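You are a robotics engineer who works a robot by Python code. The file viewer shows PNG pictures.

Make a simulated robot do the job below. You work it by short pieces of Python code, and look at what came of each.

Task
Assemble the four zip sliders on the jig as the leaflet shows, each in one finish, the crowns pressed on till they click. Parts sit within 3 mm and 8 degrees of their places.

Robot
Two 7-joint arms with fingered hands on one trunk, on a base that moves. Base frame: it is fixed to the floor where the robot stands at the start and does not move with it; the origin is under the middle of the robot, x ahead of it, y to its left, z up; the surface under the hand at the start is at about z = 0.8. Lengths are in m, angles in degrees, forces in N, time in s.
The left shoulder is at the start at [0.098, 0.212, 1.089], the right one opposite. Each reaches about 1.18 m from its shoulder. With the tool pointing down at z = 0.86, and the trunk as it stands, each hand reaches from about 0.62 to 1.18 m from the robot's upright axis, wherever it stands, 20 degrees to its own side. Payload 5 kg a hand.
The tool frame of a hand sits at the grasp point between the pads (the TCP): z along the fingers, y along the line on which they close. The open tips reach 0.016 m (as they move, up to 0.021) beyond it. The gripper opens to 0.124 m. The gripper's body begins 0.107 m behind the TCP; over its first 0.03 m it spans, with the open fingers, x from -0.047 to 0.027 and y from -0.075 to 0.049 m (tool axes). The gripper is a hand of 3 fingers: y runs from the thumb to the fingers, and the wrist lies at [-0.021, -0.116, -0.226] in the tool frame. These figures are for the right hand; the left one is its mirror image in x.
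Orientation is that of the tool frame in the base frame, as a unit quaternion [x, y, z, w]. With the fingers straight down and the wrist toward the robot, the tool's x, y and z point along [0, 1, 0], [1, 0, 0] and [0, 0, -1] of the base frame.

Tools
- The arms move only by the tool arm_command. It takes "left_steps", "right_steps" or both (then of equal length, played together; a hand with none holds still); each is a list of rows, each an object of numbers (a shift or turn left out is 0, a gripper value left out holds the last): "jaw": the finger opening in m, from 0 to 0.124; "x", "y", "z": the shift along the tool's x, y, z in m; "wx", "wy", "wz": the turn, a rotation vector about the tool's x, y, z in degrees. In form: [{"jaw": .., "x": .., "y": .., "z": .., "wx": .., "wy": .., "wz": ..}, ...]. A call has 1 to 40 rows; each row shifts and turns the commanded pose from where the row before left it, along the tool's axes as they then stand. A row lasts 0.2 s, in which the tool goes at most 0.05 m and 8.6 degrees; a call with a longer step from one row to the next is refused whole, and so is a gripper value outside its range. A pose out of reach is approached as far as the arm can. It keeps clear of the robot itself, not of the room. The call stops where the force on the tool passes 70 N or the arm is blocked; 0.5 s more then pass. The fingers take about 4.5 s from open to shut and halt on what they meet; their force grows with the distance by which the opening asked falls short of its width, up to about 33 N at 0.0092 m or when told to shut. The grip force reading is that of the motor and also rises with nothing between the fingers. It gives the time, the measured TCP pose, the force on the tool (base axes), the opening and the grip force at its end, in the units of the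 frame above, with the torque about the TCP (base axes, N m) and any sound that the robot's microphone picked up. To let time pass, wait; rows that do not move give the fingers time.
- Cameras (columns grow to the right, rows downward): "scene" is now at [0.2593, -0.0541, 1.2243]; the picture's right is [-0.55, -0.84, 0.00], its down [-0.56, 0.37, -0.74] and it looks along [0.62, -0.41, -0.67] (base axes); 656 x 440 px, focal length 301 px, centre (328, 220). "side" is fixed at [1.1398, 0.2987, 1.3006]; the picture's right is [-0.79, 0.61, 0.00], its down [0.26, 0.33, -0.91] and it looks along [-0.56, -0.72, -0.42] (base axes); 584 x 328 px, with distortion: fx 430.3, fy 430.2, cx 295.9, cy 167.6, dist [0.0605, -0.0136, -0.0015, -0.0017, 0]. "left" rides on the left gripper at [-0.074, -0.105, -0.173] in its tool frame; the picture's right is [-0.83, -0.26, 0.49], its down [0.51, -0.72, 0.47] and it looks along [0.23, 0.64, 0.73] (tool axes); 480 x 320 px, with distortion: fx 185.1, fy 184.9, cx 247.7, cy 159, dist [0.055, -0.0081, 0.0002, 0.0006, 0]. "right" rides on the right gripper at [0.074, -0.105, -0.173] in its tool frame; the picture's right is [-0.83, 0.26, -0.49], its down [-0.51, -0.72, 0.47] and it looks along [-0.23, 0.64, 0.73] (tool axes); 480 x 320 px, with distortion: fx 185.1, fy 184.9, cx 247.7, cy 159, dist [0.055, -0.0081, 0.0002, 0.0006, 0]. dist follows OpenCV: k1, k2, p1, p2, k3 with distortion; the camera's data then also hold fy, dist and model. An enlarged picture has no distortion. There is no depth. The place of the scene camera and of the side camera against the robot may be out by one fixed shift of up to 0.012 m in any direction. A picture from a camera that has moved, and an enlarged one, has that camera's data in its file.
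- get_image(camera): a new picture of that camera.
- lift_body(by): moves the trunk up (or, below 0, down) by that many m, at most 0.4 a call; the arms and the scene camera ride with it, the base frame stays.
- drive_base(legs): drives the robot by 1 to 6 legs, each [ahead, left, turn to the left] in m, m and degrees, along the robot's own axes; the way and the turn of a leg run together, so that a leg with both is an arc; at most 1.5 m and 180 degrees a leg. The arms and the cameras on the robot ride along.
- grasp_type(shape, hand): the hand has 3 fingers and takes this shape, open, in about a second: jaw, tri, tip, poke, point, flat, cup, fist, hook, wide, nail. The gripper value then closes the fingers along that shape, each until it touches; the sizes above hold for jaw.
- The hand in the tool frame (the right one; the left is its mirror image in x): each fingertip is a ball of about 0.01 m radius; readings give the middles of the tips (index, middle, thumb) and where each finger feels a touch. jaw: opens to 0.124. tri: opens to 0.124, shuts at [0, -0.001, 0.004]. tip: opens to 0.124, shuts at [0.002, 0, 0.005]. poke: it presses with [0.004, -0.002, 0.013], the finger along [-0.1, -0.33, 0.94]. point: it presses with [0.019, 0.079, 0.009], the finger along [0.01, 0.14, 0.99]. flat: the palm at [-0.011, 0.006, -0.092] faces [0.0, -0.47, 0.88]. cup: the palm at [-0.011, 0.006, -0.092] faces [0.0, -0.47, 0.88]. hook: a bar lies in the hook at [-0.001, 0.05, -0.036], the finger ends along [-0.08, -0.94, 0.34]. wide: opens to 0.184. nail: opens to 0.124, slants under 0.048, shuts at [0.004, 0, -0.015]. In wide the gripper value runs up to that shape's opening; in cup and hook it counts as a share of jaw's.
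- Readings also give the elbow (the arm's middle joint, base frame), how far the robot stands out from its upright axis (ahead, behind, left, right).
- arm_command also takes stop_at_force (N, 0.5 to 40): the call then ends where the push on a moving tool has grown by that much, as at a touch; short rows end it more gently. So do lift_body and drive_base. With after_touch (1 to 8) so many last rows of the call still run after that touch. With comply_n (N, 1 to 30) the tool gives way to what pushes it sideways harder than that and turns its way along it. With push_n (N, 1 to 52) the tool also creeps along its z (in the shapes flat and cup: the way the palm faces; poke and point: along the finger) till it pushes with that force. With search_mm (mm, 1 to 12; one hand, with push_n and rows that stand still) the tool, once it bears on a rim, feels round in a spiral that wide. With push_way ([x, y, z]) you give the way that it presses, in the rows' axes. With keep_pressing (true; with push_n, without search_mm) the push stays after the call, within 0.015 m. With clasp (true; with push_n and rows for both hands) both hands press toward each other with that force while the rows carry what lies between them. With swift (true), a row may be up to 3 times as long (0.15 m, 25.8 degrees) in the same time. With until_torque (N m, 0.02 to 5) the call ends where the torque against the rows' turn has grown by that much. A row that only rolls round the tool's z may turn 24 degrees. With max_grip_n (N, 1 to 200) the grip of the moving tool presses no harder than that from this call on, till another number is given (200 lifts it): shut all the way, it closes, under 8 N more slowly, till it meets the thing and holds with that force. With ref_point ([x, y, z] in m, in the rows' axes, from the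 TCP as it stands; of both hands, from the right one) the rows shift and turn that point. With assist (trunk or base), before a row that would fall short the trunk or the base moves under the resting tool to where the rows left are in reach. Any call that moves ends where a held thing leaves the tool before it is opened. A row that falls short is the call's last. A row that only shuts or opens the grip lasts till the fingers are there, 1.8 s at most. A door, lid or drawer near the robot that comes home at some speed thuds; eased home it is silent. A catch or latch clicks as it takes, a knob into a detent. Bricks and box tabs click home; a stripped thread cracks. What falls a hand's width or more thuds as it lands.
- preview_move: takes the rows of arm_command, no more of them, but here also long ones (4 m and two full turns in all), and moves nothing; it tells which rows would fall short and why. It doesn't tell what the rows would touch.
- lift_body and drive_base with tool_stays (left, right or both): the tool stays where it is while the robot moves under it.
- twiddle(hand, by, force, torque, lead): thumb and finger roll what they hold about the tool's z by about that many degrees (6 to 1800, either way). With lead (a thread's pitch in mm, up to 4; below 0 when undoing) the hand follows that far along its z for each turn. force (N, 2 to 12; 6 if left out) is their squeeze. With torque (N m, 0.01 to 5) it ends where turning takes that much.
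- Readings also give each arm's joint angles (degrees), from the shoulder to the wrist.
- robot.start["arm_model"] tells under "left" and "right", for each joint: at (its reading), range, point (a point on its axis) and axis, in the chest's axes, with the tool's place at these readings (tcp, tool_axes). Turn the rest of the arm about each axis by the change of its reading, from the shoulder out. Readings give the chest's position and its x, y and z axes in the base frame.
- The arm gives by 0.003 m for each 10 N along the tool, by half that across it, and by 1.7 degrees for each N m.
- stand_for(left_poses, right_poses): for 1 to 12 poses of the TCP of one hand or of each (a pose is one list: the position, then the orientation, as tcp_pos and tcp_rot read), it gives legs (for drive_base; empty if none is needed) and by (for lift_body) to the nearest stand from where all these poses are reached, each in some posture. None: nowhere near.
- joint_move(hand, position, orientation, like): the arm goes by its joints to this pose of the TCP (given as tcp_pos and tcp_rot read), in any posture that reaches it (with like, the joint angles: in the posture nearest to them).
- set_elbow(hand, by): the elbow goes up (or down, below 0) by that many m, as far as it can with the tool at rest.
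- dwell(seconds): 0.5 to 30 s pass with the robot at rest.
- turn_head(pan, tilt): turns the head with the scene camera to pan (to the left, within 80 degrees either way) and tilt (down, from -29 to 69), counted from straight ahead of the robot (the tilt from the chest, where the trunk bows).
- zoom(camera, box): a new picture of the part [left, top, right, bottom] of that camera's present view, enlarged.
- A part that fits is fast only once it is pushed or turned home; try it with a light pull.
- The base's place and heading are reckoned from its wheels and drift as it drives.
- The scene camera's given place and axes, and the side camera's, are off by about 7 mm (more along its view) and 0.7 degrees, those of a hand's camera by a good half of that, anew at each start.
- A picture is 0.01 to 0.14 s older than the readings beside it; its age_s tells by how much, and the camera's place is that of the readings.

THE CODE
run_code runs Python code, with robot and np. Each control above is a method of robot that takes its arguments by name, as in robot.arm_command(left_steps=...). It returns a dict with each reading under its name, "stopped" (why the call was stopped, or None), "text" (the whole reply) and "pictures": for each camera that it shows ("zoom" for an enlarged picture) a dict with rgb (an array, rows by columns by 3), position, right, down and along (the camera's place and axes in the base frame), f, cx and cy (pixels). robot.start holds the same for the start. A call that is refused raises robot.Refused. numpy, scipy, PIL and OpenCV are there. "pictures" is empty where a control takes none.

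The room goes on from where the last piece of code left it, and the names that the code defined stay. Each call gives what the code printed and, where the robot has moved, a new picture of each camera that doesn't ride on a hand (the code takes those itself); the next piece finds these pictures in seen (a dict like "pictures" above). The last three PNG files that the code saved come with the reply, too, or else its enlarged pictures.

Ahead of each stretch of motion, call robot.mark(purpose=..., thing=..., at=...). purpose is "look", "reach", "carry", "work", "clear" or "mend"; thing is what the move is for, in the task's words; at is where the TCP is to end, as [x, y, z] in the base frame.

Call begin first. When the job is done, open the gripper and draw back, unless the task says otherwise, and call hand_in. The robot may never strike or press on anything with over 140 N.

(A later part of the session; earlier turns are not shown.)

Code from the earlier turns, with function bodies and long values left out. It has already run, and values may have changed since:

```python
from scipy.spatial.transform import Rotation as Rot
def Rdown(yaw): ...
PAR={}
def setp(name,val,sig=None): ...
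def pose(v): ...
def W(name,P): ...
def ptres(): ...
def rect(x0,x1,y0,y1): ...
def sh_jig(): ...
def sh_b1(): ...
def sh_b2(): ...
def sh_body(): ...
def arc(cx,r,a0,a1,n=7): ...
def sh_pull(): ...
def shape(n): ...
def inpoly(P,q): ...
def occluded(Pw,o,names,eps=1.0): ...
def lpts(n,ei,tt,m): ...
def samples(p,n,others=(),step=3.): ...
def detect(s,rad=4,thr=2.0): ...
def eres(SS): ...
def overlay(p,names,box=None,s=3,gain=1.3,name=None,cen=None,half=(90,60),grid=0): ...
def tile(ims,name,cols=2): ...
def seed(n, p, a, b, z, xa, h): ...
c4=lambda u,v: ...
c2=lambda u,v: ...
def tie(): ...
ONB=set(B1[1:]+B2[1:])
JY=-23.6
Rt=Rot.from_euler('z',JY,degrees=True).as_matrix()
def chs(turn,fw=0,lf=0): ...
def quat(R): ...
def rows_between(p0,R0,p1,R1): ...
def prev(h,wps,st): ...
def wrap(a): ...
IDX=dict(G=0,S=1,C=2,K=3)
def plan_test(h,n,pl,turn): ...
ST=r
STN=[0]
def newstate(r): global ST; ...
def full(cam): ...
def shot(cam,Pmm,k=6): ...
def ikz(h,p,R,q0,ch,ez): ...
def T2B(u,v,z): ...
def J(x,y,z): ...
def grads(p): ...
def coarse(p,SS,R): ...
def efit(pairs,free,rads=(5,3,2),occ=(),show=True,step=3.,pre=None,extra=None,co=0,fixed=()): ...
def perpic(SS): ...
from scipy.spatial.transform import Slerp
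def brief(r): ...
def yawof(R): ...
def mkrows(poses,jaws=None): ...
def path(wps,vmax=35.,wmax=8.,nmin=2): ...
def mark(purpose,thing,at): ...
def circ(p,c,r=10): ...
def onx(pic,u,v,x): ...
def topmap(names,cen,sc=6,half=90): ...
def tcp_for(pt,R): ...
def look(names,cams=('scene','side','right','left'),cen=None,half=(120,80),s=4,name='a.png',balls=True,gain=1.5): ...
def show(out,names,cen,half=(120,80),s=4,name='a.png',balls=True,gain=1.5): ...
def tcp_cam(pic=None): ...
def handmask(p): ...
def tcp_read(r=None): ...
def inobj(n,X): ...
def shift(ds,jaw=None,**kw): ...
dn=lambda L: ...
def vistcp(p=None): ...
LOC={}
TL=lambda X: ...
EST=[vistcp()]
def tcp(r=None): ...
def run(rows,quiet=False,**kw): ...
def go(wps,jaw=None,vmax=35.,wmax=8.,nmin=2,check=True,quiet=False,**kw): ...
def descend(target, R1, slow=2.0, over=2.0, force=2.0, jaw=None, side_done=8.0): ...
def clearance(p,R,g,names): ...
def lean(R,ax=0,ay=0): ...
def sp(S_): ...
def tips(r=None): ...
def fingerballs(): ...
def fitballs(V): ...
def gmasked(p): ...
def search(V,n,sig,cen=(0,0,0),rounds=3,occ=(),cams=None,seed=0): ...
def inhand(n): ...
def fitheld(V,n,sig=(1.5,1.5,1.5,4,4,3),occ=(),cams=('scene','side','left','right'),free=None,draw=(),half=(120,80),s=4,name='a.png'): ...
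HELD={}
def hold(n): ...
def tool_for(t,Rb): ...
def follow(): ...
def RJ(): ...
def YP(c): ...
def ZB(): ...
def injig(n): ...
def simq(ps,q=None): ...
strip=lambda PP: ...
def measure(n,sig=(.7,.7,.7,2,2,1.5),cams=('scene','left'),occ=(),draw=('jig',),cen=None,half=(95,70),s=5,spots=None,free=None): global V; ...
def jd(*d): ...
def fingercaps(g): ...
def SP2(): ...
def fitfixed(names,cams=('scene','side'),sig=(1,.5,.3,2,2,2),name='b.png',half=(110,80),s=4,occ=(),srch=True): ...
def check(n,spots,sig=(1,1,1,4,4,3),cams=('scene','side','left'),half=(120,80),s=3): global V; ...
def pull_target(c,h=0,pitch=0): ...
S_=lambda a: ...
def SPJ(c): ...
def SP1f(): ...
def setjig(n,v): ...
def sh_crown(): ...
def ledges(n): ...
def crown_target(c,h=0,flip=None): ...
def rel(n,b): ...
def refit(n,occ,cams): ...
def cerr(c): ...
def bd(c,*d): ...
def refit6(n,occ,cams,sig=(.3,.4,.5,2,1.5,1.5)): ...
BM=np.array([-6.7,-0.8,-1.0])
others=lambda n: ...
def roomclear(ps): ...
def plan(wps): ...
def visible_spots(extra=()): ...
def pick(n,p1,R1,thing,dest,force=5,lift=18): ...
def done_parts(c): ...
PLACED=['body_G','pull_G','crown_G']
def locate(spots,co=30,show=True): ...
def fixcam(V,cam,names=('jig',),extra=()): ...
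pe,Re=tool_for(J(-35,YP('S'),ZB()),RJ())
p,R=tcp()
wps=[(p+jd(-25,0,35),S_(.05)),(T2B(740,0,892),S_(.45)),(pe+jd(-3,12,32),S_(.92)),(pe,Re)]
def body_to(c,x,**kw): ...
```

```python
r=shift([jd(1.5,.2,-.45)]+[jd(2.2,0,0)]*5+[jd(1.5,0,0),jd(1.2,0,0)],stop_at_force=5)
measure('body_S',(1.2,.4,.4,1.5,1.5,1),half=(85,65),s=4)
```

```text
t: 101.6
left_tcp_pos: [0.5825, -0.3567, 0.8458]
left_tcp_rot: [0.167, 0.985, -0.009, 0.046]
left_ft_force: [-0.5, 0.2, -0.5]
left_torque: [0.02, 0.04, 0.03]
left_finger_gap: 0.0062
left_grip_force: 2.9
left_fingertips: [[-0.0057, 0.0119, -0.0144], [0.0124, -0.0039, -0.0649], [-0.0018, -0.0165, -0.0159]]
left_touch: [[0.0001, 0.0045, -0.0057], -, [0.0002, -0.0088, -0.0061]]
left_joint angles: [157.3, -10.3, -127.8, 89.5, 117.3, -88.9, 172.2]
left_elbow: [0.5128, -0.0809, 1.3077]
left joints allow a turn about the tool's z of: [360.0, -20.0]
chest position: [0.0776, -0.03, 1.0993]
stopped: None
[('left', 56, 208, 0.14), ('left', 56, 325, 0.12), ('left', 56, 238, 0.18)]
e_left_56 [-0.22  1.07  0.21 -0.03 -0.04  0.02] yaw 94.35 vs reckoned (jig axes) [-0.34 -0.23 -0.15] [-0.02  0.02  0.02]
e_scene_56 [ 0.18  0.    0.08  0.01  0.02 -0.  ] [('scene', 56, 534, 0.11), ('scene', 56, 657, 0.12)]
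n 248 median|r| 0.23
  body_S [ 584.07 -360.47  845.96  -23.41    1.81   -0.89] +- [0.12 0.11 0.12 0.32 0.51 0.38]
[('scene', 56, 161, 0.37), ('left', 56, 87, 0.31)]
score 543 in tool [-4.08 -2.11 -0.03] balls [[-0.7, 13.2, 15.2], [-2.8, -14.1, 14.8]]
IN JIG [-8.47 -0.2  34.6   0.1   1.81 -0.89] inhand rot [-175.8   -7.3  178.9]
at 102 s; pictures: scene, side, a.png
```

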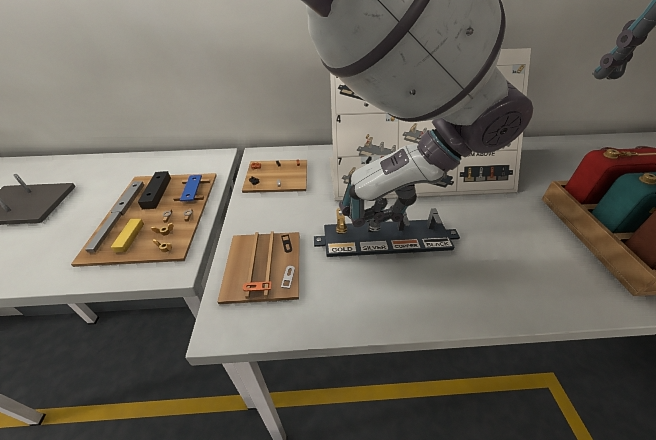

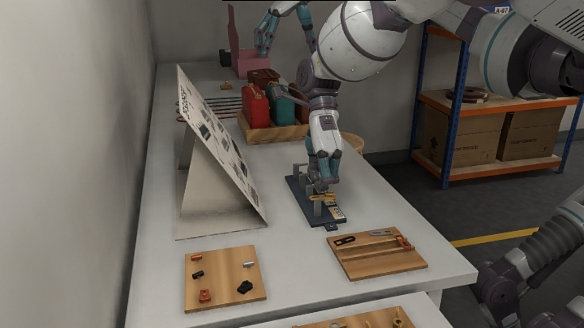

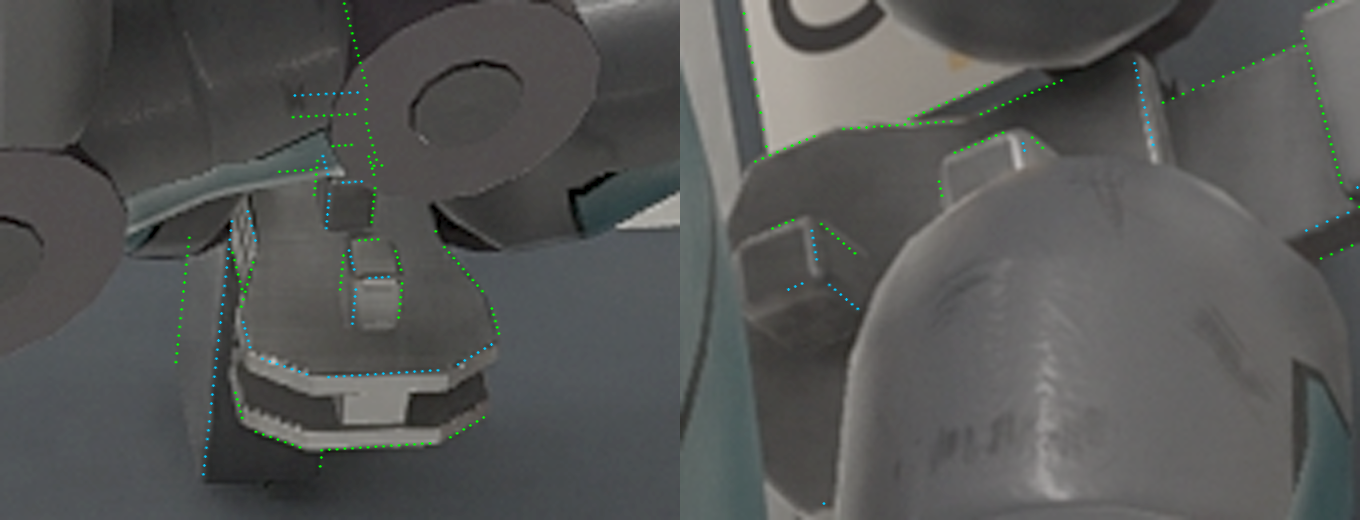

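```python
p,R=tcp();mark('clear','silver slider body',p+[0,0,25])
r=shift([jd(.4,-.4,0)],jaw=0.02,quiet=True);HELD.clear();PLACED.append('body_S')
R1=lean(Rdown(PAR['body_C'][3]+93),0);p1=W('body_C',[0,0,0])-R1@BM;print([clearance(p1,R1,g,others('body_C')) for g in(21,8)],yawof(R1))
sl=Slerp([0,1],Rot.from_matrix([R,R1]))
wps=[(p+[0,0,20],R),(p+jd(15,20,45),S_(.15)),(p*.4+p1*.6+jd(-20,20,60),S_(.7)),(p1+jd(-8,-3,32),R1),(p1+[0,0,15],R1)]
mark('reach','copper slider body',p1)
if plan(wps):
    go(wps)
    _=locate(visible_spots());V=look(['body_C'],cams=('side','left'),cen=W('body_C',[-8,0,8]),half=(110,80),s=3);print(tcp()[0]-p1)
    _=fitfixed(['body_S'],cams=('scene','side','right'),sig=(.5,.4,.2,1,1,2),half=(70,55),s=3,occ=PLACED[:3])
    for yw,ly in((90,0),(95,0),(95,-5)):
        r=prev('left',[(p1/1000,0),(T2B(.74,0,.892),40),(J(-38,-20,65)/1000,85),(J(-39,-32,33)/1000,lean(Rdown(yw+JY),0,ly)),(J(-11,-32,33)/1000,lean(Rdown(yw+JY),0,ly))],ST);print(yw,ly,r['text'][:400])
```

```text
[{'body_K': 3.6}, {}] 0.17558789184857915
room [159, 94, 49, 54] q [ 150.   21. -136.   81.   83.  -37.   65.] min elbow z 1.25 True
t: 106.3
left_tcp_pos: [0.928, -0.2405, 0.821]
left_tcp_rot: [0.835, 0.55, 0.001, 0.0]
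left_ft_force: [-0.2, -0.3, -0.1]
left_torque: [-0.02, -0.02, 0.04]
left_finger_gap: 0.0203
left_grip_force: 0.1
left_fingertips: [[-0.0048, 0.0204, -0.0145], [0.012, -0.0041, -0.0566], [-0.0035, -0.0218, -0.0162]]
left_joint angles: [140.1, 27.6, -118.2, 80.8, 72.4, -48.3, 61.9]
left_elbow: [0.6351, 0.2021, 1.1765]
left joints allow a turn about the tool's z of: [110.0, -120.0]
chest position: [0.0779, -0.0301, 1.0998]
stopped: None
rows 15 read err mm [-1.27 -1.61 -0.76] deg [ 0.03 -0.13  0.07]
[('left', 58, 301, 0.43), ('left', 58, 135, 0.33), ('left', 58, 155, 0.39), ('left', 58, 227, 0.4)]
e_left_58 [ 1.02 -0.72 -0.18 -0.09 -0.18 -0.14] yaw 0.1 vs reckoned (jig axes) [ 1.49 -2.54 -0.58] [ 0.07 -0.31 -0.07]
[ 0.3519 -2.9262 14.417 ]
e_scene_58 [ 0.11  0.01  0.01  0.    0.01 -0.  ] [('scene', 58, 711, 0.12)]
e_side_58 [ 0.03  0.11 -0.03  0.    0.    0.  ] [('side', 58, 432, 0.2)]
e_right_58 [-0.25 -0.23  1.29 -0.01  0.14 -0.04] [('right', 58, 480, 0.21)]
[('scene', 58, 188, 0.34), ('side', 58, 41, 0.53), ('right', 58, 282, 0.4)]
body_S IN JIG [-8.15 -0.03 34.62 -0.78  0.49 -0.85]
90 0 every row is in reach
left fingertips at the last pose, as now bent (base frame): [[0.57, -0.398, 0.861], [0.545, -0.413, 0.904], [0.552, -0.435, 0.863]]
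95 0 every row is in reach
left fingertips at the last pose, as now bent (base frame): [[0.569, -0.397, 0.861], [0.545, -0.414, 0.904], [0.554, -0.436, 0.863]]
95 -5 every row is in reach
left fingertips at the last pose, as now bent (base frame): [[0.568, -0.397, 0.861], [0.54, -0.413, 0.903], [0.552, -0.435, 0.863]]
at 106 s; pictures: scene, side, a.png, b.png
```

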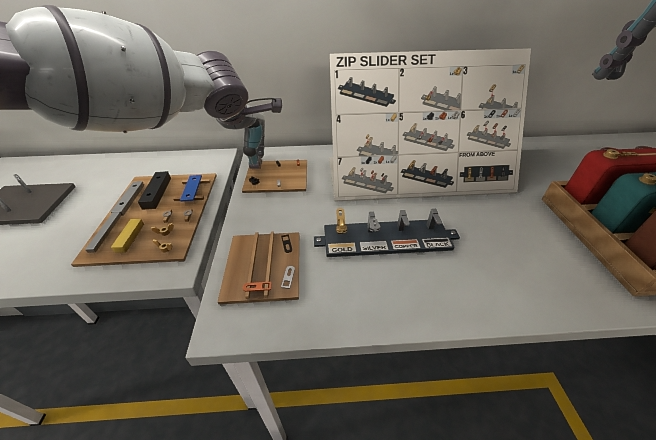

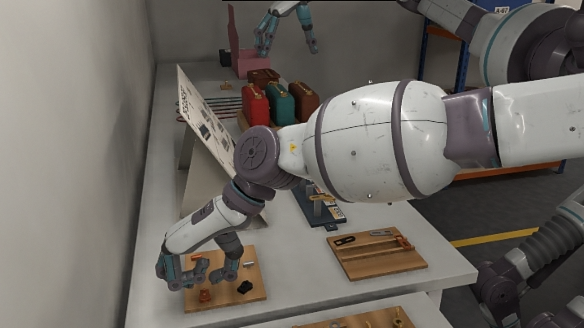

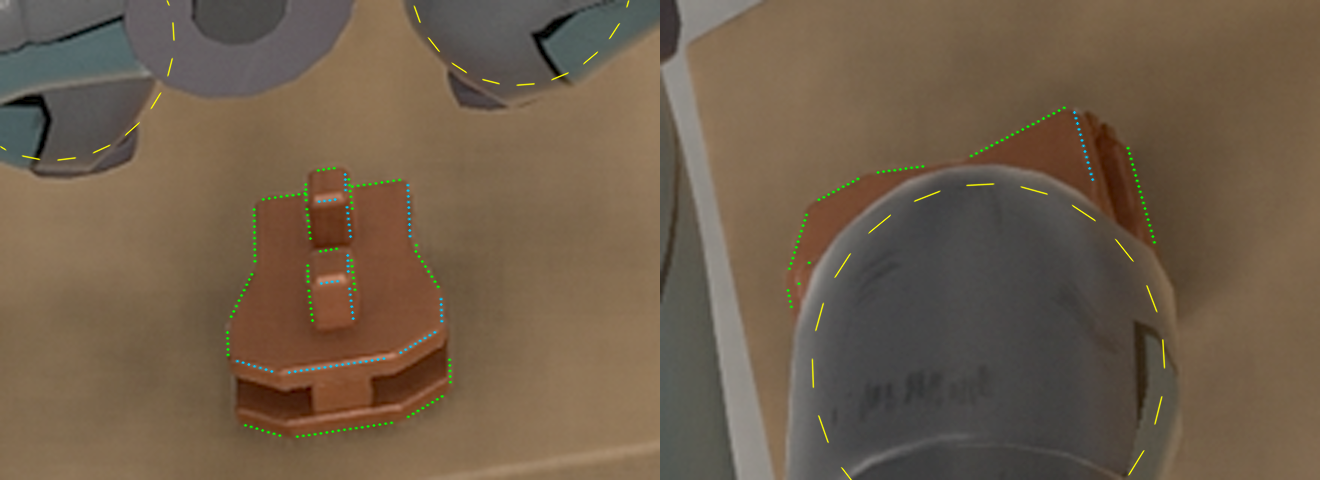

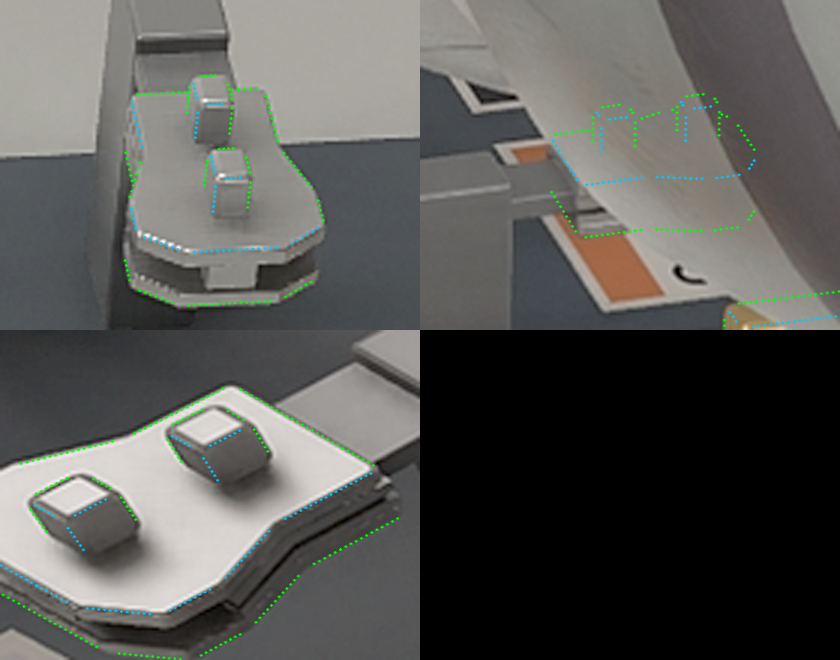

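```python
print(tcp()[0], p1, yawof(R1), yawof(tcp()[1]))
for k,v in PAR.items(): print(k, np.round(v,2))
print(ONB, PLACED, HELD)
```

```text
[ 927.4423 -243.2058  822.4691] [ 927.0904 -240.2796  808.0521] 0.17558789184857915 0.10288809435266444
cam_scene [-1.97 -0.31 -3.84 -0.3   0.38  1.08]
cam_side [-15.57   2.12   3.02  -0.19   0.38   0.55]
cam_left [-0.52  1.78 -5.17  0.43  0.53  0.64]
cam_right [ 1.71  4.81  0.62  0.13  0.37 -0.09]
jig [ 579.95 -391.17  811.35  -23.51    0.      0.  ]
jigs [ 60.     9.82  13.84  42.36  40.23   3.12  24.9    9.43   2.22 -47.13 -25.06  50.08]
b1 [ 876.32 -270.82  809.05  -25.23    0.      0.  ]
b1s [130.07 149.69   6.89]
b2 [ 617.22 -151.08  808.91  -23.36    0.      0.  ]
b2s [149.97 129.98   7.55]
rail [ 16.98 -13.01   5.79   7.96 145.67]
bodys [ 7.01  9.05 16.1   9.52 20.96  9.48 23.95  5.    7.68  1.8   6.53 17.51  4.76  3.81  6.  ]
crowns [19.73  6.87  8.39]
pulls [46.01 14.97  2.89  2.72 14.29 10.26 23.18 40.45  5.88]
body_G [ 608.14 -305.98  845.78  -26.73    0.21    0.21]
body_S [ 584.43 -360.44  845.97  -24.3     0.49   -0.85]
body_C [ 923.69 -246.11  809.05 -116.42    0.      0.  ]
body_K [ 878.86 -207.94  809.05   19.02    0.      0.  ]
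crown_G [ 597.66 -300.46  854.13  -25.79    0.58    2.39]
crown_S [ 829.88 -260.94  809.05  -18.57    0.      0.  ]
crown_C [ 893.24 -336.93  809.05  -18.55    0.      0.  ]
crown_K [ 913.57 -290.09  809.05   -2.08    0.      0.  ]
pull_G [ 596.93 -299.7   853.64  -26.03    0.1    -0.32]
pull_C [ 557.2  -147.56  816.87   66.65    0.      0.  ]
pull_S [ 548.06 -168.02  808.91  -33.93    0.      0.  ]
pull_K [ 663.19 -211.43  808.91  168.57    0.      0.  ]
base0 [ 2.2   0.88  0.06  0.12 -0.01 -0.08]
e_scene_0 [-1.91  2.19 -0.02 -0.13 -0.   -0.12]
e_left_0 [ 0.64 -0.    0.7  -0.03 -0.07 -0.09]
e_right_0 [-0.34 -0.21 -0.62  0.04  0.02 -0.02]
e_left_1 [-0.45  0.71  0.4  -0.06 -0.04  0.04]
e_right_1 [-0.19 -0.28  0.38  0.01  0.07  0.05]
e_left_5 [-0.24 -1.03  0.31 -0.05 -0.09  0.01]
e_left_3 [-0.42  0.57  0.49 -0.05 -0.04  0.05]
e_left_6 [ 1.75  1.35  0.17  0.07 -0.14 -0.  ]
e_left_9 [ 1.19  0.9  -0.73  0.1  -0.18 -0.09]
e_left_10 [ 1.22  1.36  0.28  0.11 -0.01  0.07]
e_left_11 [ 1.21  0.97  0.11  0.12 -0.17 -0.01]
e_left_12 [ 0.21  1.95  0.8   0.06 -0.24  0.06]
e_left_15 [ 0.74  1.27 -0.56  0.1  -0.19 -0.03]
e_left_17 [ 1.7   1.54  1.04  0.   -0.08 -0.01]
e_left_18 [ 0.28  0.82 -0.39  0.03 -0.23 -0.01]
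e_left_19 [ 0.72  1.85 -0.49  0.07 -0.31 -0.04]
e_left_20 [ 0.76 -0.1  -1.21 -0.03 -0.02 -0.03]
e_scene_20 [ 0.09 -0.03  0.13  0.01  0.01 -0.01]
e_left_21 [ 0.38  1.07  0.26  0.04 -0.16  0.05]
e_scene_21 [ 0.06 -0.1   0.08  0.02  0.01  0.  ]
e_left_22 [ 0.11  0.54 -0.73  0.04 -0.   -0.02]
e_scene_22 [ 0.08 -0.08  0.15  0.01  0.02  0.01]
e_left_23 [-0.21  1.08  0.04  0.03  0.02  0.  ]
e_scene_23 [ 0.   -0.09  0.17  0.01  0.02  0.01]
e_left_24 [ 1.35  1.6   0.75 -0.02 -0.07  0.02]
e_scene_24 [ 0.01 -0.08  0.14  0.01  0.01 -0.  ]
e_left_25 [-0.89  1.03  0.3  -0.05 -0.04 -0.05]
e_scene_25 [ 0.08 -0.    0.15  0.    0.02  0.  ]
e_left_26 [ 0.03  1.5  -0.41 -0.07  0.02 -0.02]
e_scene_26 [-0.02 -0.13  0.04  0.02  0.01  0.01]
e_left_28 [1.48 0.77 0.09 0.16 0.05 0.1 ]
e_scene_28 [ 0.1   0.07 -0.08 -0.    0.01 -0.  ]
e_side_28 [ 0.2   0.43 -0.27 -0.01  0.02  0.01]
e_left_30 [1.3  0.45 1.01 0.11 0.07 0.08]
e_left_31 [ 1.51  0.04  0.54  0.08 -0.02  0.01]
e_left_32 [ 1.05  0.88  0.1  -0.04 -0.03 -0.02]
e_scene_32 [-0.04 -0.12  0.02  0.01 -0.    0.02]
e_left_33 [ 0.56  2.02 -0.79  0.12  0.04  0.01]
e_scene_33 [-0.14 -0.07  0.14  0.02 -0.    0.01]
e_left_35 [-0.14 -0.44  1.1   0.23 -0.01 -0.04]
e_scene_35 [ 0.03 -0.09 -0.07  0.01  0.    0.  ]
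e_left_37 [ 0.91 -0.84  1.05  0.13  0.03 -0.06]
e_left_38 [ 0.4  -0.72  1.56  0.14 -0.06  0.03]
notch [5.73 3.68]
e_left_39 [-0.52  0.1   0.97 -0.01  0.06 -0.01]
e_scene_39 [ 0.03 -0.17  0.05  0.01  0.01 -0.  ]
e_side_39 [ 0.2   0.4  -0.05 -0.01  0.01  0.01]
e_left_40 [ 1.15  0.96  1.38 -0.   -0.01  0.02]
e_side_40 [ 0.02  0.57 -0.05 -0.01  0.01  0.03]
e_left_41 [ 0.94  0.68 -0.46  0.17 -0.05 -0.08]
e_side_41 [0.04 0.17 0.07 0.01 0.02 0.02]
e_left_42 [0.31 1.19 0.27 0.1  0.01 0.13]
e_side_42 [-0.1   0.05  0.23  0.02  0.02  0.02]
e_left_43 [1.2  1.44 0.82 0.07 0.01 0.04]
e_side_43 [0.11 0.23 0.19 0.   0.01 0.01]
e_left_44 [-0.49  1.23 -0.56  0.1   0.01  0.08]
e_side_44 [-0.08  0.15  0.45  0.01 -0.01  0.01]
e_left_45 [-0.29  1.31  0.51  0.11 -0.    0.13]
e_side_45 [ 0.01  0.28  0.07 -0.    0.01  0.02]
e_left_46 [-0.92  1.07  1.05  0.05  0.03  0.  ]
e_side_46 [-0.12  0.46  0.18 -0.   -0.01  0.02]
e_left_49 [-0.27  0.17  0.06 -0.21 -0.16 -0.07]
e_scene_49 [ 0.18  0.13 -0.04 -0.01  0.01 -0.01]
e_side_49 [ 0.19 -0.07 -0.22  0.02  0.05  0.02]
e_left_52 [-0.91 -0.68 -0.03 -0.19 -0.13 -0.09]
e_left_53 [ 0.34  0.2  -0.31  0.02  0.06 -0.02]
e_scene_53 [ 0.28 -0.13 -0.05  0.01  0.02 -0.  ]
e_left_54 [ 0.53  2.19 -0.1   0.06  0.   -0.03]
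e_scene_54 [ 0.17  0.02  0.03  0.    0.02 -0.  ]
e_left_55 [-0.06  1.78 -0.8  -0.01 -0.05 -0.05]
e_scene_55 [ 0.12 -0.06  0.01  0.    0.01 -0.  ]
e_left_56 [-0.22  1.07  0.21 -0.03 -0.04  0.02]
e_scene_56 [ 0.18  0.    0.08  0.01  0.02 -0.  ]
e_left_58 [ 1.02 -0.72 -0.18 -0.09 -0.18 -0.14]
e_scene_58 [ 0.11  0.01  0.01  0.    0.01 -0.  ]
e_side_58 [ 0.03  0.11 -0.03  0.    0.    0.  ]
e_right_58 [-0.25 -0.23  1.29 -0.01  0.14 -0.04]
{'pull_S', 'pull_C', 'pull_K', 'crown_K', 'crown_S', 'body_K', 'body_C', 'crown_C'} ['body_G', 'pull_G', 'crown_G', 'body_S'] {}
at 106 s; pictures: none, as the robot has not moved
```

```python
ok=pick('body_C',p1,R1,'copper slider body',J(-14,-30,34));print(ok)
if ok: check('body_C',visible_spots(),(1.2,1,1,4,4,3))
```

```text
rows 5 read err mm [0.82 1.   1.4 ] deg [0.19 0.24 0.04]
{'left_touch': [[-0.0001, 0.0065, -0.0057], None, [0.0032, -0.0096, -0.0061]], 'left_finger_gap': 0.0086, 'left_grip_force': 5.0, 'left_mean force': [-0.04, -0.03, 0.01]}
t: 110.3
left_tcp_pos: [0.9294, -0.2362, 0.826]
left_tcp_rot: [0.835, 0.55, -0.001, -0.003]
left_ft_force: [1.2, -0.4, -0.1]
left_torque: [0.01, 0.02, 0.0]
left_finger_gap: 0.0086
left_grip_force: 4.8
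left_fingertips: [[-0.0063, 0.013, -0.0139], [0.0127, -0.0044, -0.068], [-0.003, -0.0183, -0.0159]]
left_touch: [[-0.0001, 0.006, -0.0055], -, [0.0034, -0.0105, -0.0057]]
left_joint angles: [141.4, 27.9, -118.6, 81.0, 73.8, -48.4, 61.1]
left_elbow: [0.6339, 0.2021, 1.1792]
left joints allow a turn about the tool's z of: [110.0, -120.0]
chest position: [0.078, -0.0286, 1.097]
stopped: None
True
[('left', 61, 294, 0.4), ('left', 61, 135, 0.31), ('left', 61, 118, 0.49), ('left', 61, 202, 0.43)]
e_left_61 [-0.32 -0.95 -0.77 -0.14 -0.15 -0.09] yaw 0.16 vs reckoned (jig axes) [0.45 1.1  0.67] [-0.02  0.1  -0.02]
n 350 median|r| 0.21
  body_C [ 923.19 -244.46  826.73 -118.78   -1.73    2.04] +- [0.06 0.04 0.07 0.24 0.25 0.28]
[('side', 61, 192, 0.37), ('left', 61, 158, 0.15)]
score 945 in tool [-6.49 -2.37 -0.  ] balls [[-1.5, 15.9, 13.3], [-1.9, -14.8, 17.0]]
inhand rot [-174.7    1.7 -177.9]
at 110 s; pictures: scene, side, a.png
```

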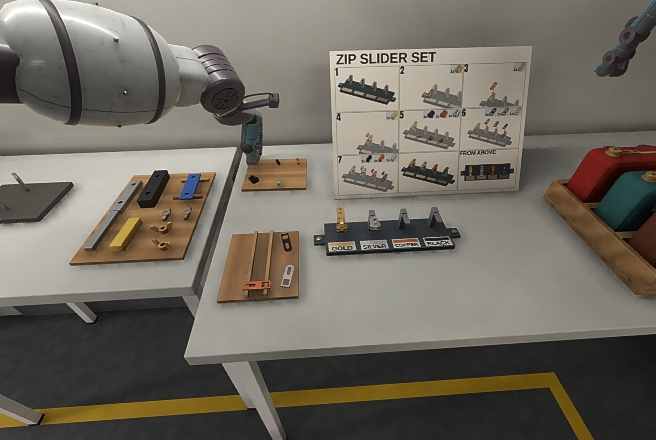

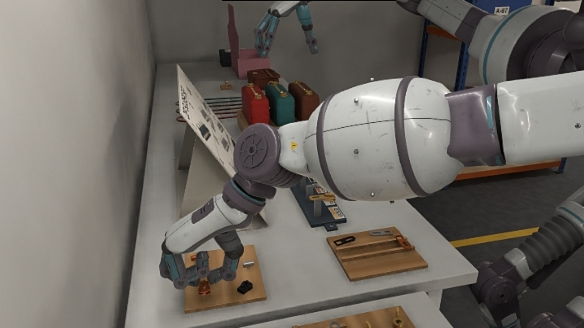

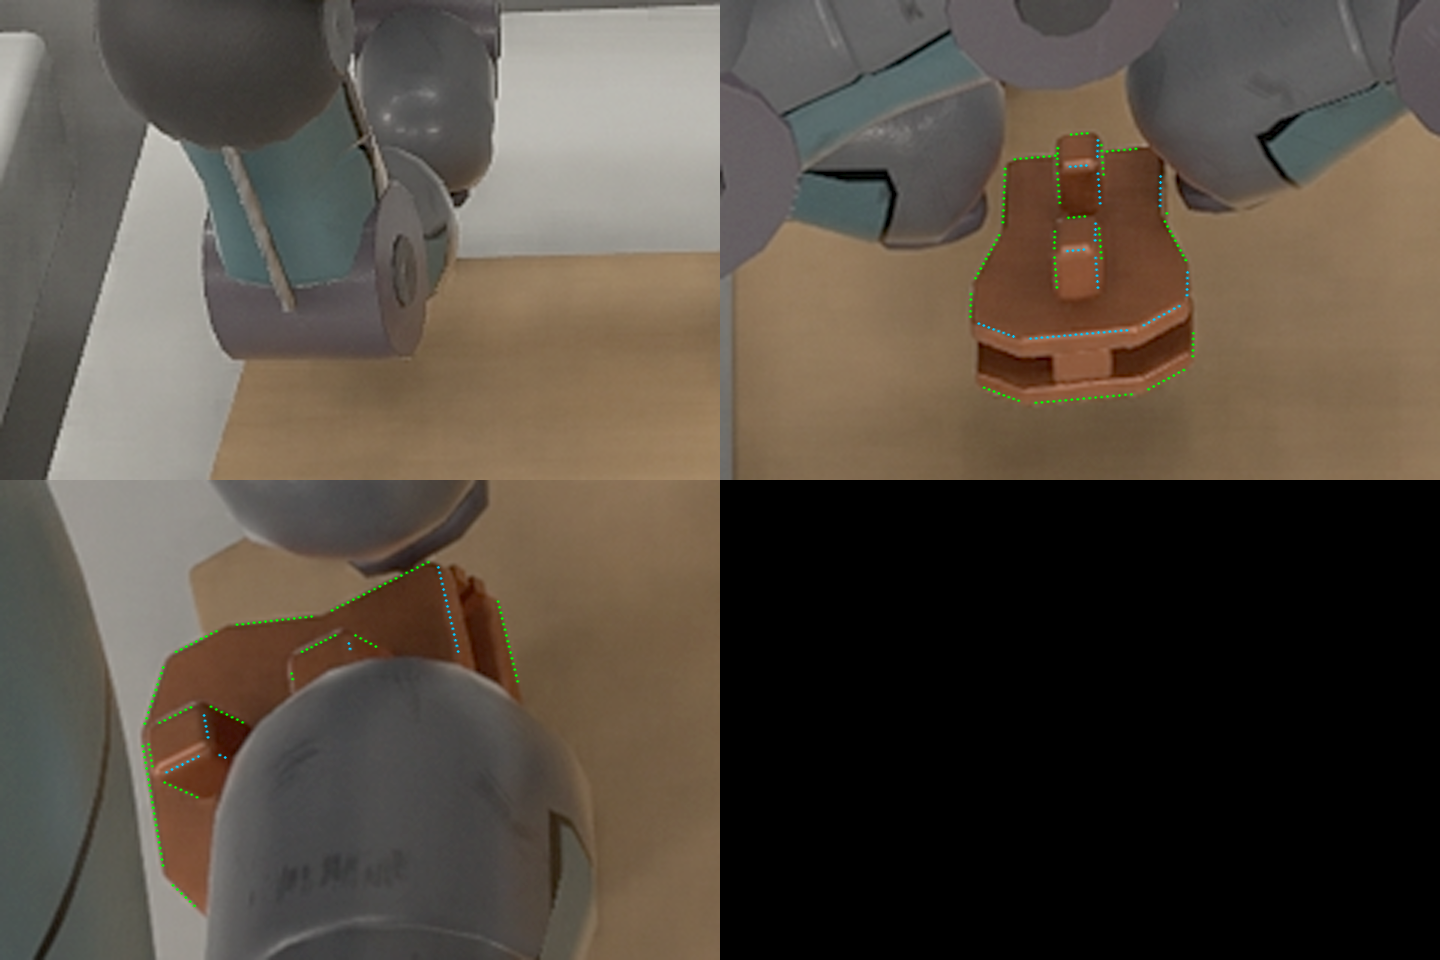

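```python
c='C';n='body_C';p,R=tcp()
pe,Re=tool_for(J(-35,YP(c),ZB()),RJ());sl=Slerp([0,1],Rot.from_matrix([R,Re]));print(yawof(Re),pe)
wps=[(p+jd(-25,0,35),S_(.05)),(T2B(740,0,892),S_(.45)),(pe+jd(-3,12,32),S_(.92)),(pe,Re)]
for w in wps: print(np.round(inobj('jig',w[0]),1),round(yawof(w[1]),1))
plan(wps)
ps=path(wps,28,7,2);rows=mkrows(ps,[None]*len(ps));print(len(rows));print(robot.preview_move(left_steps=rows)['text'])
for q in ps: print(np.round(inobj('jig',q[0]),1),round(yawof(q[1]),1))
```

```text
95.434172988765 [ 530.4624 -400.4397  846.3184]
[233.6 277.9  50.4] 4.9
[ 52.1 126.2  80.6] 43.0
[-44.7 -16.2  67. ] 87.8
[-41.7 -28.2  35. ] 95.4
room [167, 102, 57, 63] q [ 153.  -12. -121.   83.  121.  -96.  171.] min elbow z 1.19 True
19
every row is in reach
left fingertips at the last pose, as now bent (base frame): [[0.542, -0.388, 0.86], [0.522, -0.397, 0.916], [0.529, -0.417, 0.864]]
[251.6 279.2  27.4] 1.5
[235.4 278.6  49.4] 4.6
[218.  269.9  56.5] 8.9
[198.4 257.2  62.5] 13.3
[177.  241.4  67.6] 17.7
[154.5 223.1  71.9] 22.1
[131.5 203.1  75.2] 26.5
[108.7 182.2  77.8] 30.9
[ 86.6 161.1  79.5] 35.4
[ 66.  140.5  80.4] 39.8
[ 47.1 120.9  80.6] 44.9
[27.2 98.6 80.2] 51.8
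[ 6.4 73.6 79.3] 58.7
[-13.2  47.9  77.7] 65.6
[-29.6  23.5  75.3] 72.6
[-40.9   2.2  72.1] 79.5
[-44.9 -13.8  67.9] 86.4
[-43.  -24.3  49.3] 92.7
[-41.7 -28.2  35. ] 95.4
at 110 s; pictures: scene, side
```

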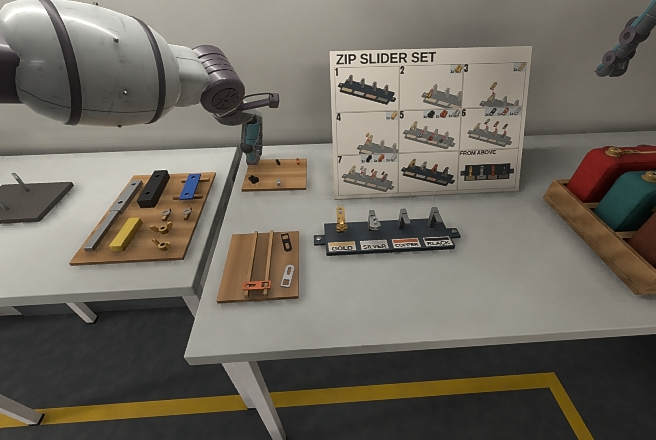

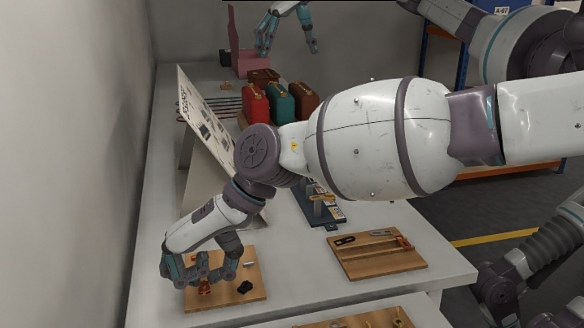

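```python
ps2=ps+[(pe+jd(14,0,0),Re),(pe+jd(29,0,0),Re),(pe+jd(29,0,0),Rot.from_euler('z',3,degrees=True).as_matrix()@Re)]
t=robot.preview_move(left_steps=mkrows(ps2,[None]*len(ps2)))['text'];print(t)
print([ (j['range']) for j in robot.start['arm_model']['left']['joints']] if 'joints' in robot.start['arm_model']['left'] else robot.start['arm_model']['left'].keys())
if 'every row' in t:
    mark('carry','copper slider body',pe+jd(27,0,0))
    r=go(wps,vmax=28,wmax=7)
    V=look([n,'jig'],cams=('scene','side','right','left'),half=(120,80),s=3)
```

```text
every row is in reach
left fingertips at the last pose, as now bent (base frame): [[0.568, -0.399, 0.86], [0.548, -0.409, 0.915], [0.557, -0.428, 0.863]]
dict_keys(['at', 'range', 'point', 'axis', 'slides', 'tcp', 'tool_axes', 'ax', 'pt', 'rg'])
t: 114.7
left_tcp_pos: [0.533, -0.3986, 0.8473]
left_tcp_rot: [0.155, 0.988, -0.017, -0.021]
left_ft_force: [-0.3, 0.4, 0.4]
left_torque: [-0.01, 0.01, 0.04]
left_finger_gap: 0.0086
left_grip_force: 5.0
left_fingertips: [[-0.0063, 0.013, -0.0139], [0.0127, -0.0044, -0.068], [-0.0025, -0.018, -0.0174]]
left_touch: [[-0.0002, 0.0063, -0.0052], -, [0.0033, -0.0101, -0.0064]]
left_joint angles: [149.9, -10.5, -118.0, 83.4, 117.7, -98.2, 172.6]
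left_elbow: [0.532, -0.095, 1.2599]
left joints allow a turn about the tool's z of: [150.0, -20.0]
chest position: [0.079, -0.0278, 1.099]
stopped: None
rows 19 read err mm [0.1  0.82 3.14] deg [-0.33  0.26  0.26]
at 115 s; pictures: scene, side, a.png
```

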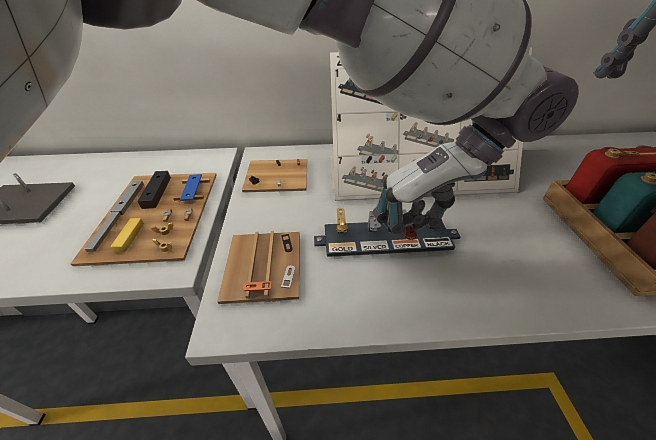

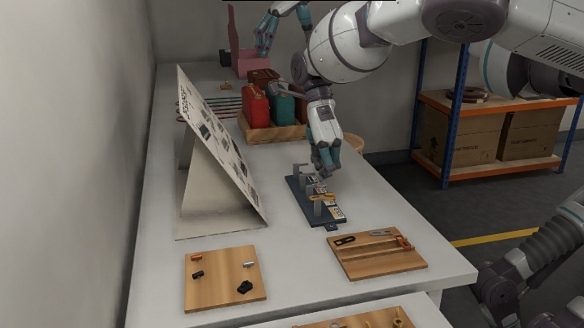

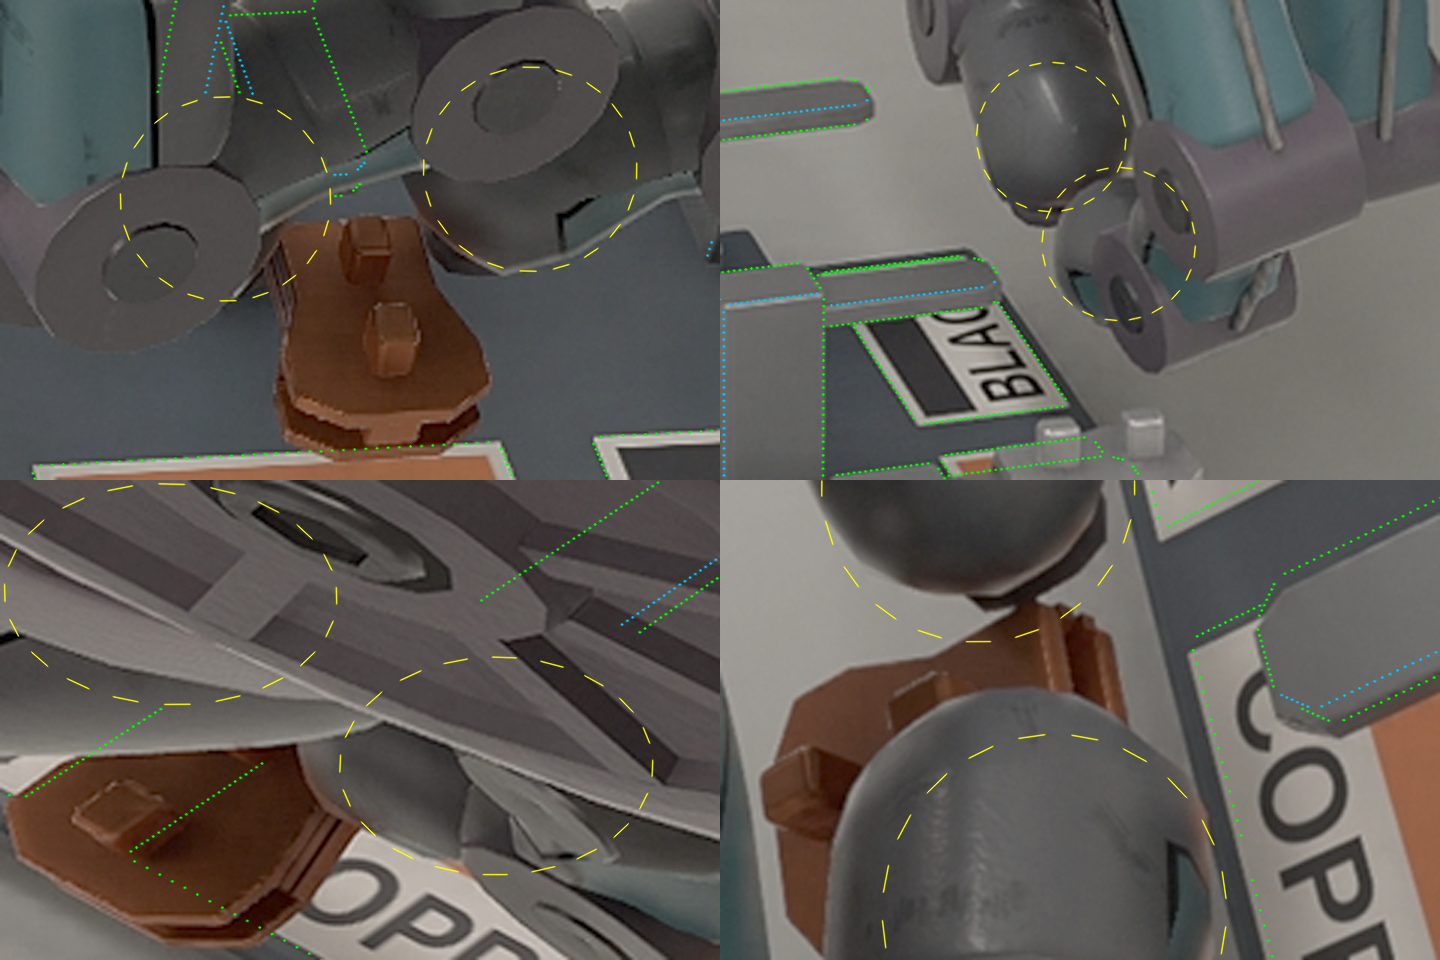

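```python
measure(n)
```

```text
[('left', 62, 420, 0.11), ('left', 62, 387, 0.15), ('left', 62, 548, 0.13)]
e_left_62 [ 0.44  1.47 -1.36  0.04 -0.09  0.06] yaw 95.76 vs reckoned (jig axes) [-0.33  2.44  1.8 ] [-0.33  0.05  0.32]
e_scene_62 [ 0.32  0.01 -0.2  -0.    0.01  0.  ] [('scene', 62, 500, 0.11), ('scene', 62, 468, 0.12)]
n 320 median|r| 0.14
  body_C [ 536.29 -402.55  848.79  -24.14   -6.79   -2.2 ] +- [0.05 0.06 0.08 0.24 0.28 0.32]
[('scene', 62, 202, 0.25), ('left', 62, 118, 0.15)]
score 803 in tool [-6.26 -2.71 -0.78] balls [[0.1, 15.4, 13.2], [0.6, -14.8, 16.1]]
IN JIG [-35.49   2.15  37.43  -0.63  -6.79  -2.2 ] inhand rot [-173.4    8.5 -179.7]
at 115 s; pictures: a.png
```

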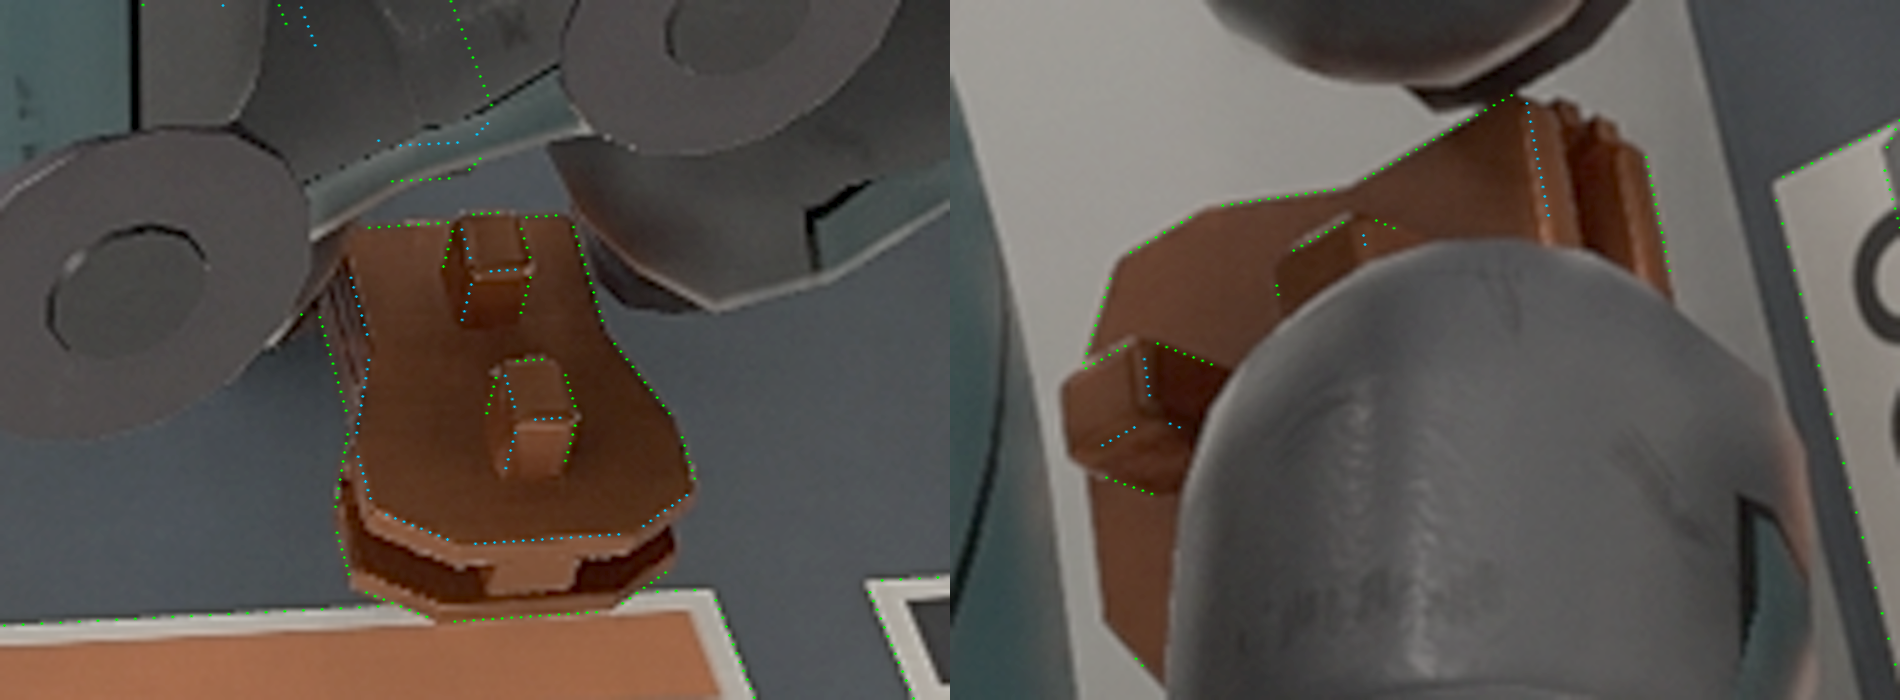

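```python
pe,Re=tool_for(J(-7,YP(c),ZB()),RJ());okk=plan([(pe,Re)])
ps=path([(pe,Re)],5,4,2);t=robot.preview_move(left_steps=mkrows(ps,[None]*len(ps)))['text'];print(t)
if okk and 'every row' in t:
    r=body_to(c,-27.0);measure(n)
```

```text
room [164, 93, 147, 167] q [ 146.  -13. -119.   72.  120. -105.  164.] min elbow z 1.23 True
every row is in reach
left fingertips at the last pose, as now bent (base frame): [[0.568, -0.403, 0.859], [0.553, -0.417, 0.914], [0.556, -0.432, 0.862]]
rows 3 read err mm [-1.45 -2.12 -0.96] deg [ 0.15 -0.01 -0.29]
[('left', 63, 384, 0.13), ('left', 63, 381, 0.17), ('left', 63, 559, 0.14)]
e_left_63 [-0.38  1.6   0.76 -0.   -0.11  0.  ] yaw 96.33 vs reckoned (jig axes) [-1.2  -1.09 -0.32] [ 0.18 -0.05 -0.29]
e_scene_63 [ 0.23  0.    0.05  0.01  0.02 -0.01] [('scene', 63, 529, 0.12), ('scene', 63, 480, 0.12)]
n 319 median|r| 0.21
  body_C [ 542.72 -407.91  845.67  -18.9    -1.73    2.42] +- [0.04 0.07 0.07 0.26 0.25 0.31]
[('scene', 63, 197, 0.3), ('left', 63, 122, 0.27)]
score 795 in tool [-7.13 -1.87 -0.69] balls [[0.9, 14.9, 13.0], [0.3, -14.9, 16.0]]
IN JIG [-27.46  -0.2   34.32   4.61  -1.73   2.42] inhand rot [-178.4   10.2 -178.2]
at 116 s; pictures: scene, side, a.png
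```

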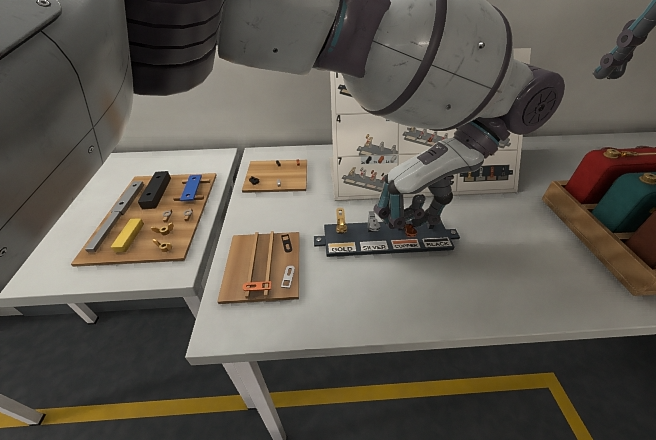

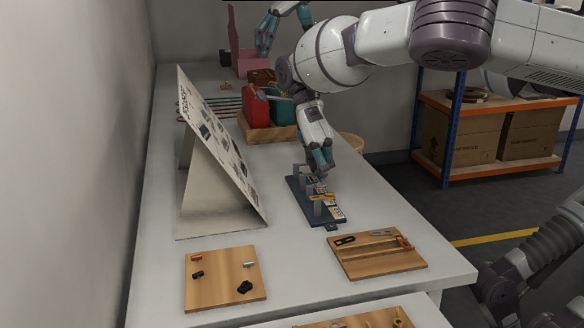

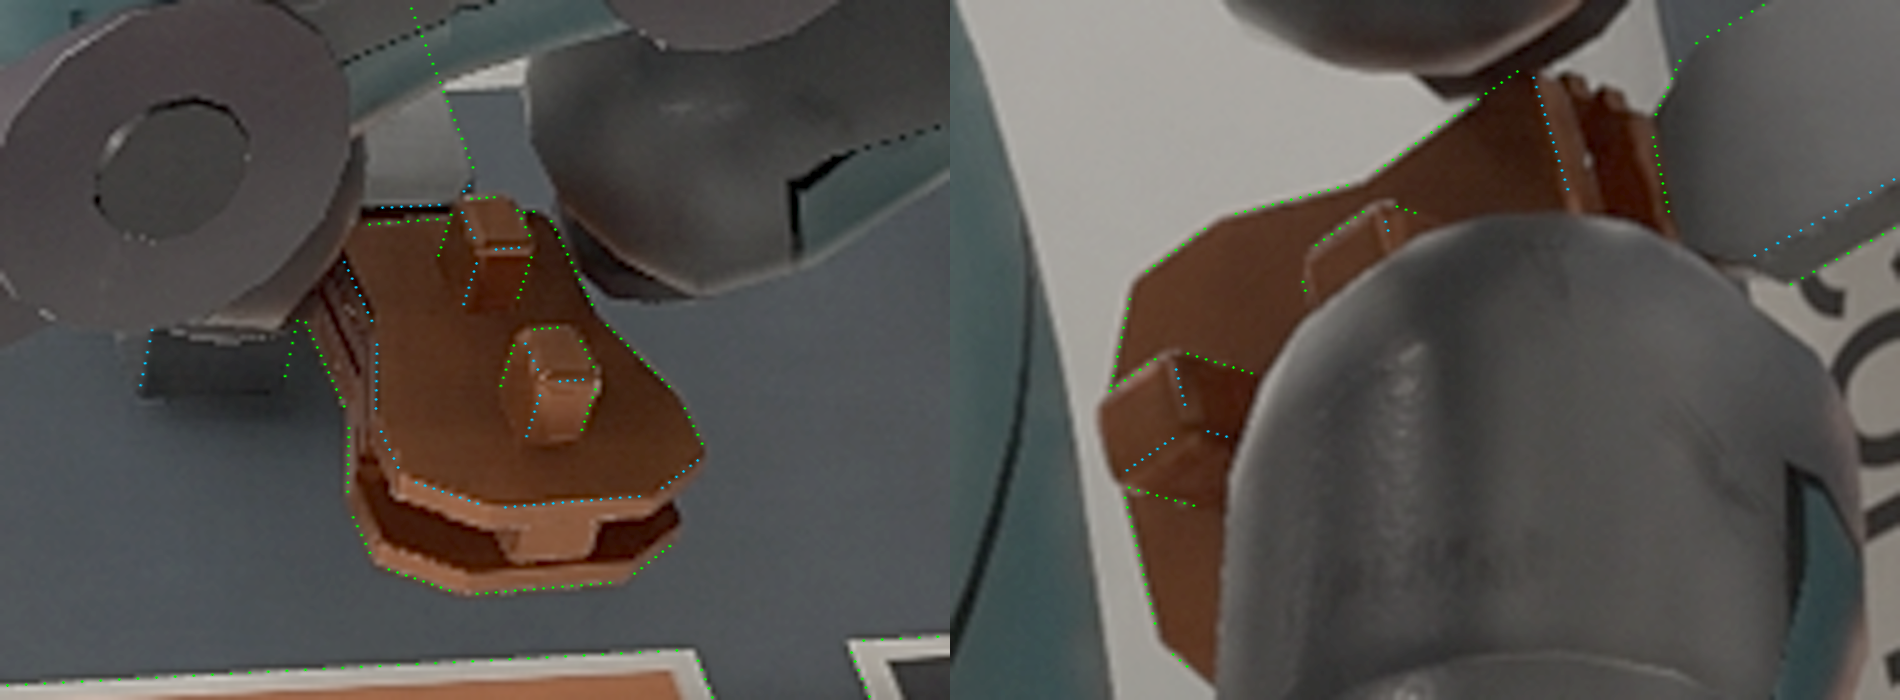

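```python
def jpose(c,v):
    t,R=pose(np.array(v,float));return J(t[0],t[1]+YP(c),t[2]),RJ()@R
def held_rows(c,vs,jaw=None,**kw):
    ps=[tool_for(*jpose(c,v)) for v in vs];return run(mkrows(ps,[jaw]*len(ps)),**kw)
mark('work','copper slider body',tool_for(J(-8,YP(c),ZB()),RJ())[0])
r=held_rows(c,[[-26.0,-.05,34.75,2,-1,1],[-24.4,-.05,34.75,2,-1,1],[-22.8,-.05,34.75,2,-1,1]],stop_at_force=3,quiet=True);measure(n)
```

```text
[('left', 64, 360, 0.12), ('left', 64, 364, 0.18), ('left', 64, 525, 0.15)]
e_left_64 [ 0.11  1.42 -1.05  0.04 -0.06 -0.09] yaw 93.58 vs reckoned (jig axes) [ 0.29 -0.01 -0.3 ] [ 0.2  0.1 -0.1]
e_scene_64 [ 0.22  0.09  0.03 -0.    0.03 -0.01] [('scene', 64, 564, 0.1), ('scene', 64, 480, 0.12)]
n 332 median|r| 0.18
  body_C [ 547.35 -409.69  845.58  -21.45   -0.41    2.34] +- [0.04 0.06 0.07 0.24 0.24 0.3 ]
[('scene', 64, 198, 0.27), ('left', 64, 134, 0.22)]
score 802 in tool [-7.17 -1.79 -0.5 ] balls [[1.0, 15.3, 12.9], [0.1, -14.8, 16.2]]
IN JIG [-22.51   0.01  34.23   2.06  -0.41   2.34] inhand rot [-178.6    9.7 -177.1]
at 117 s; pictures: scene, side, a.png
```

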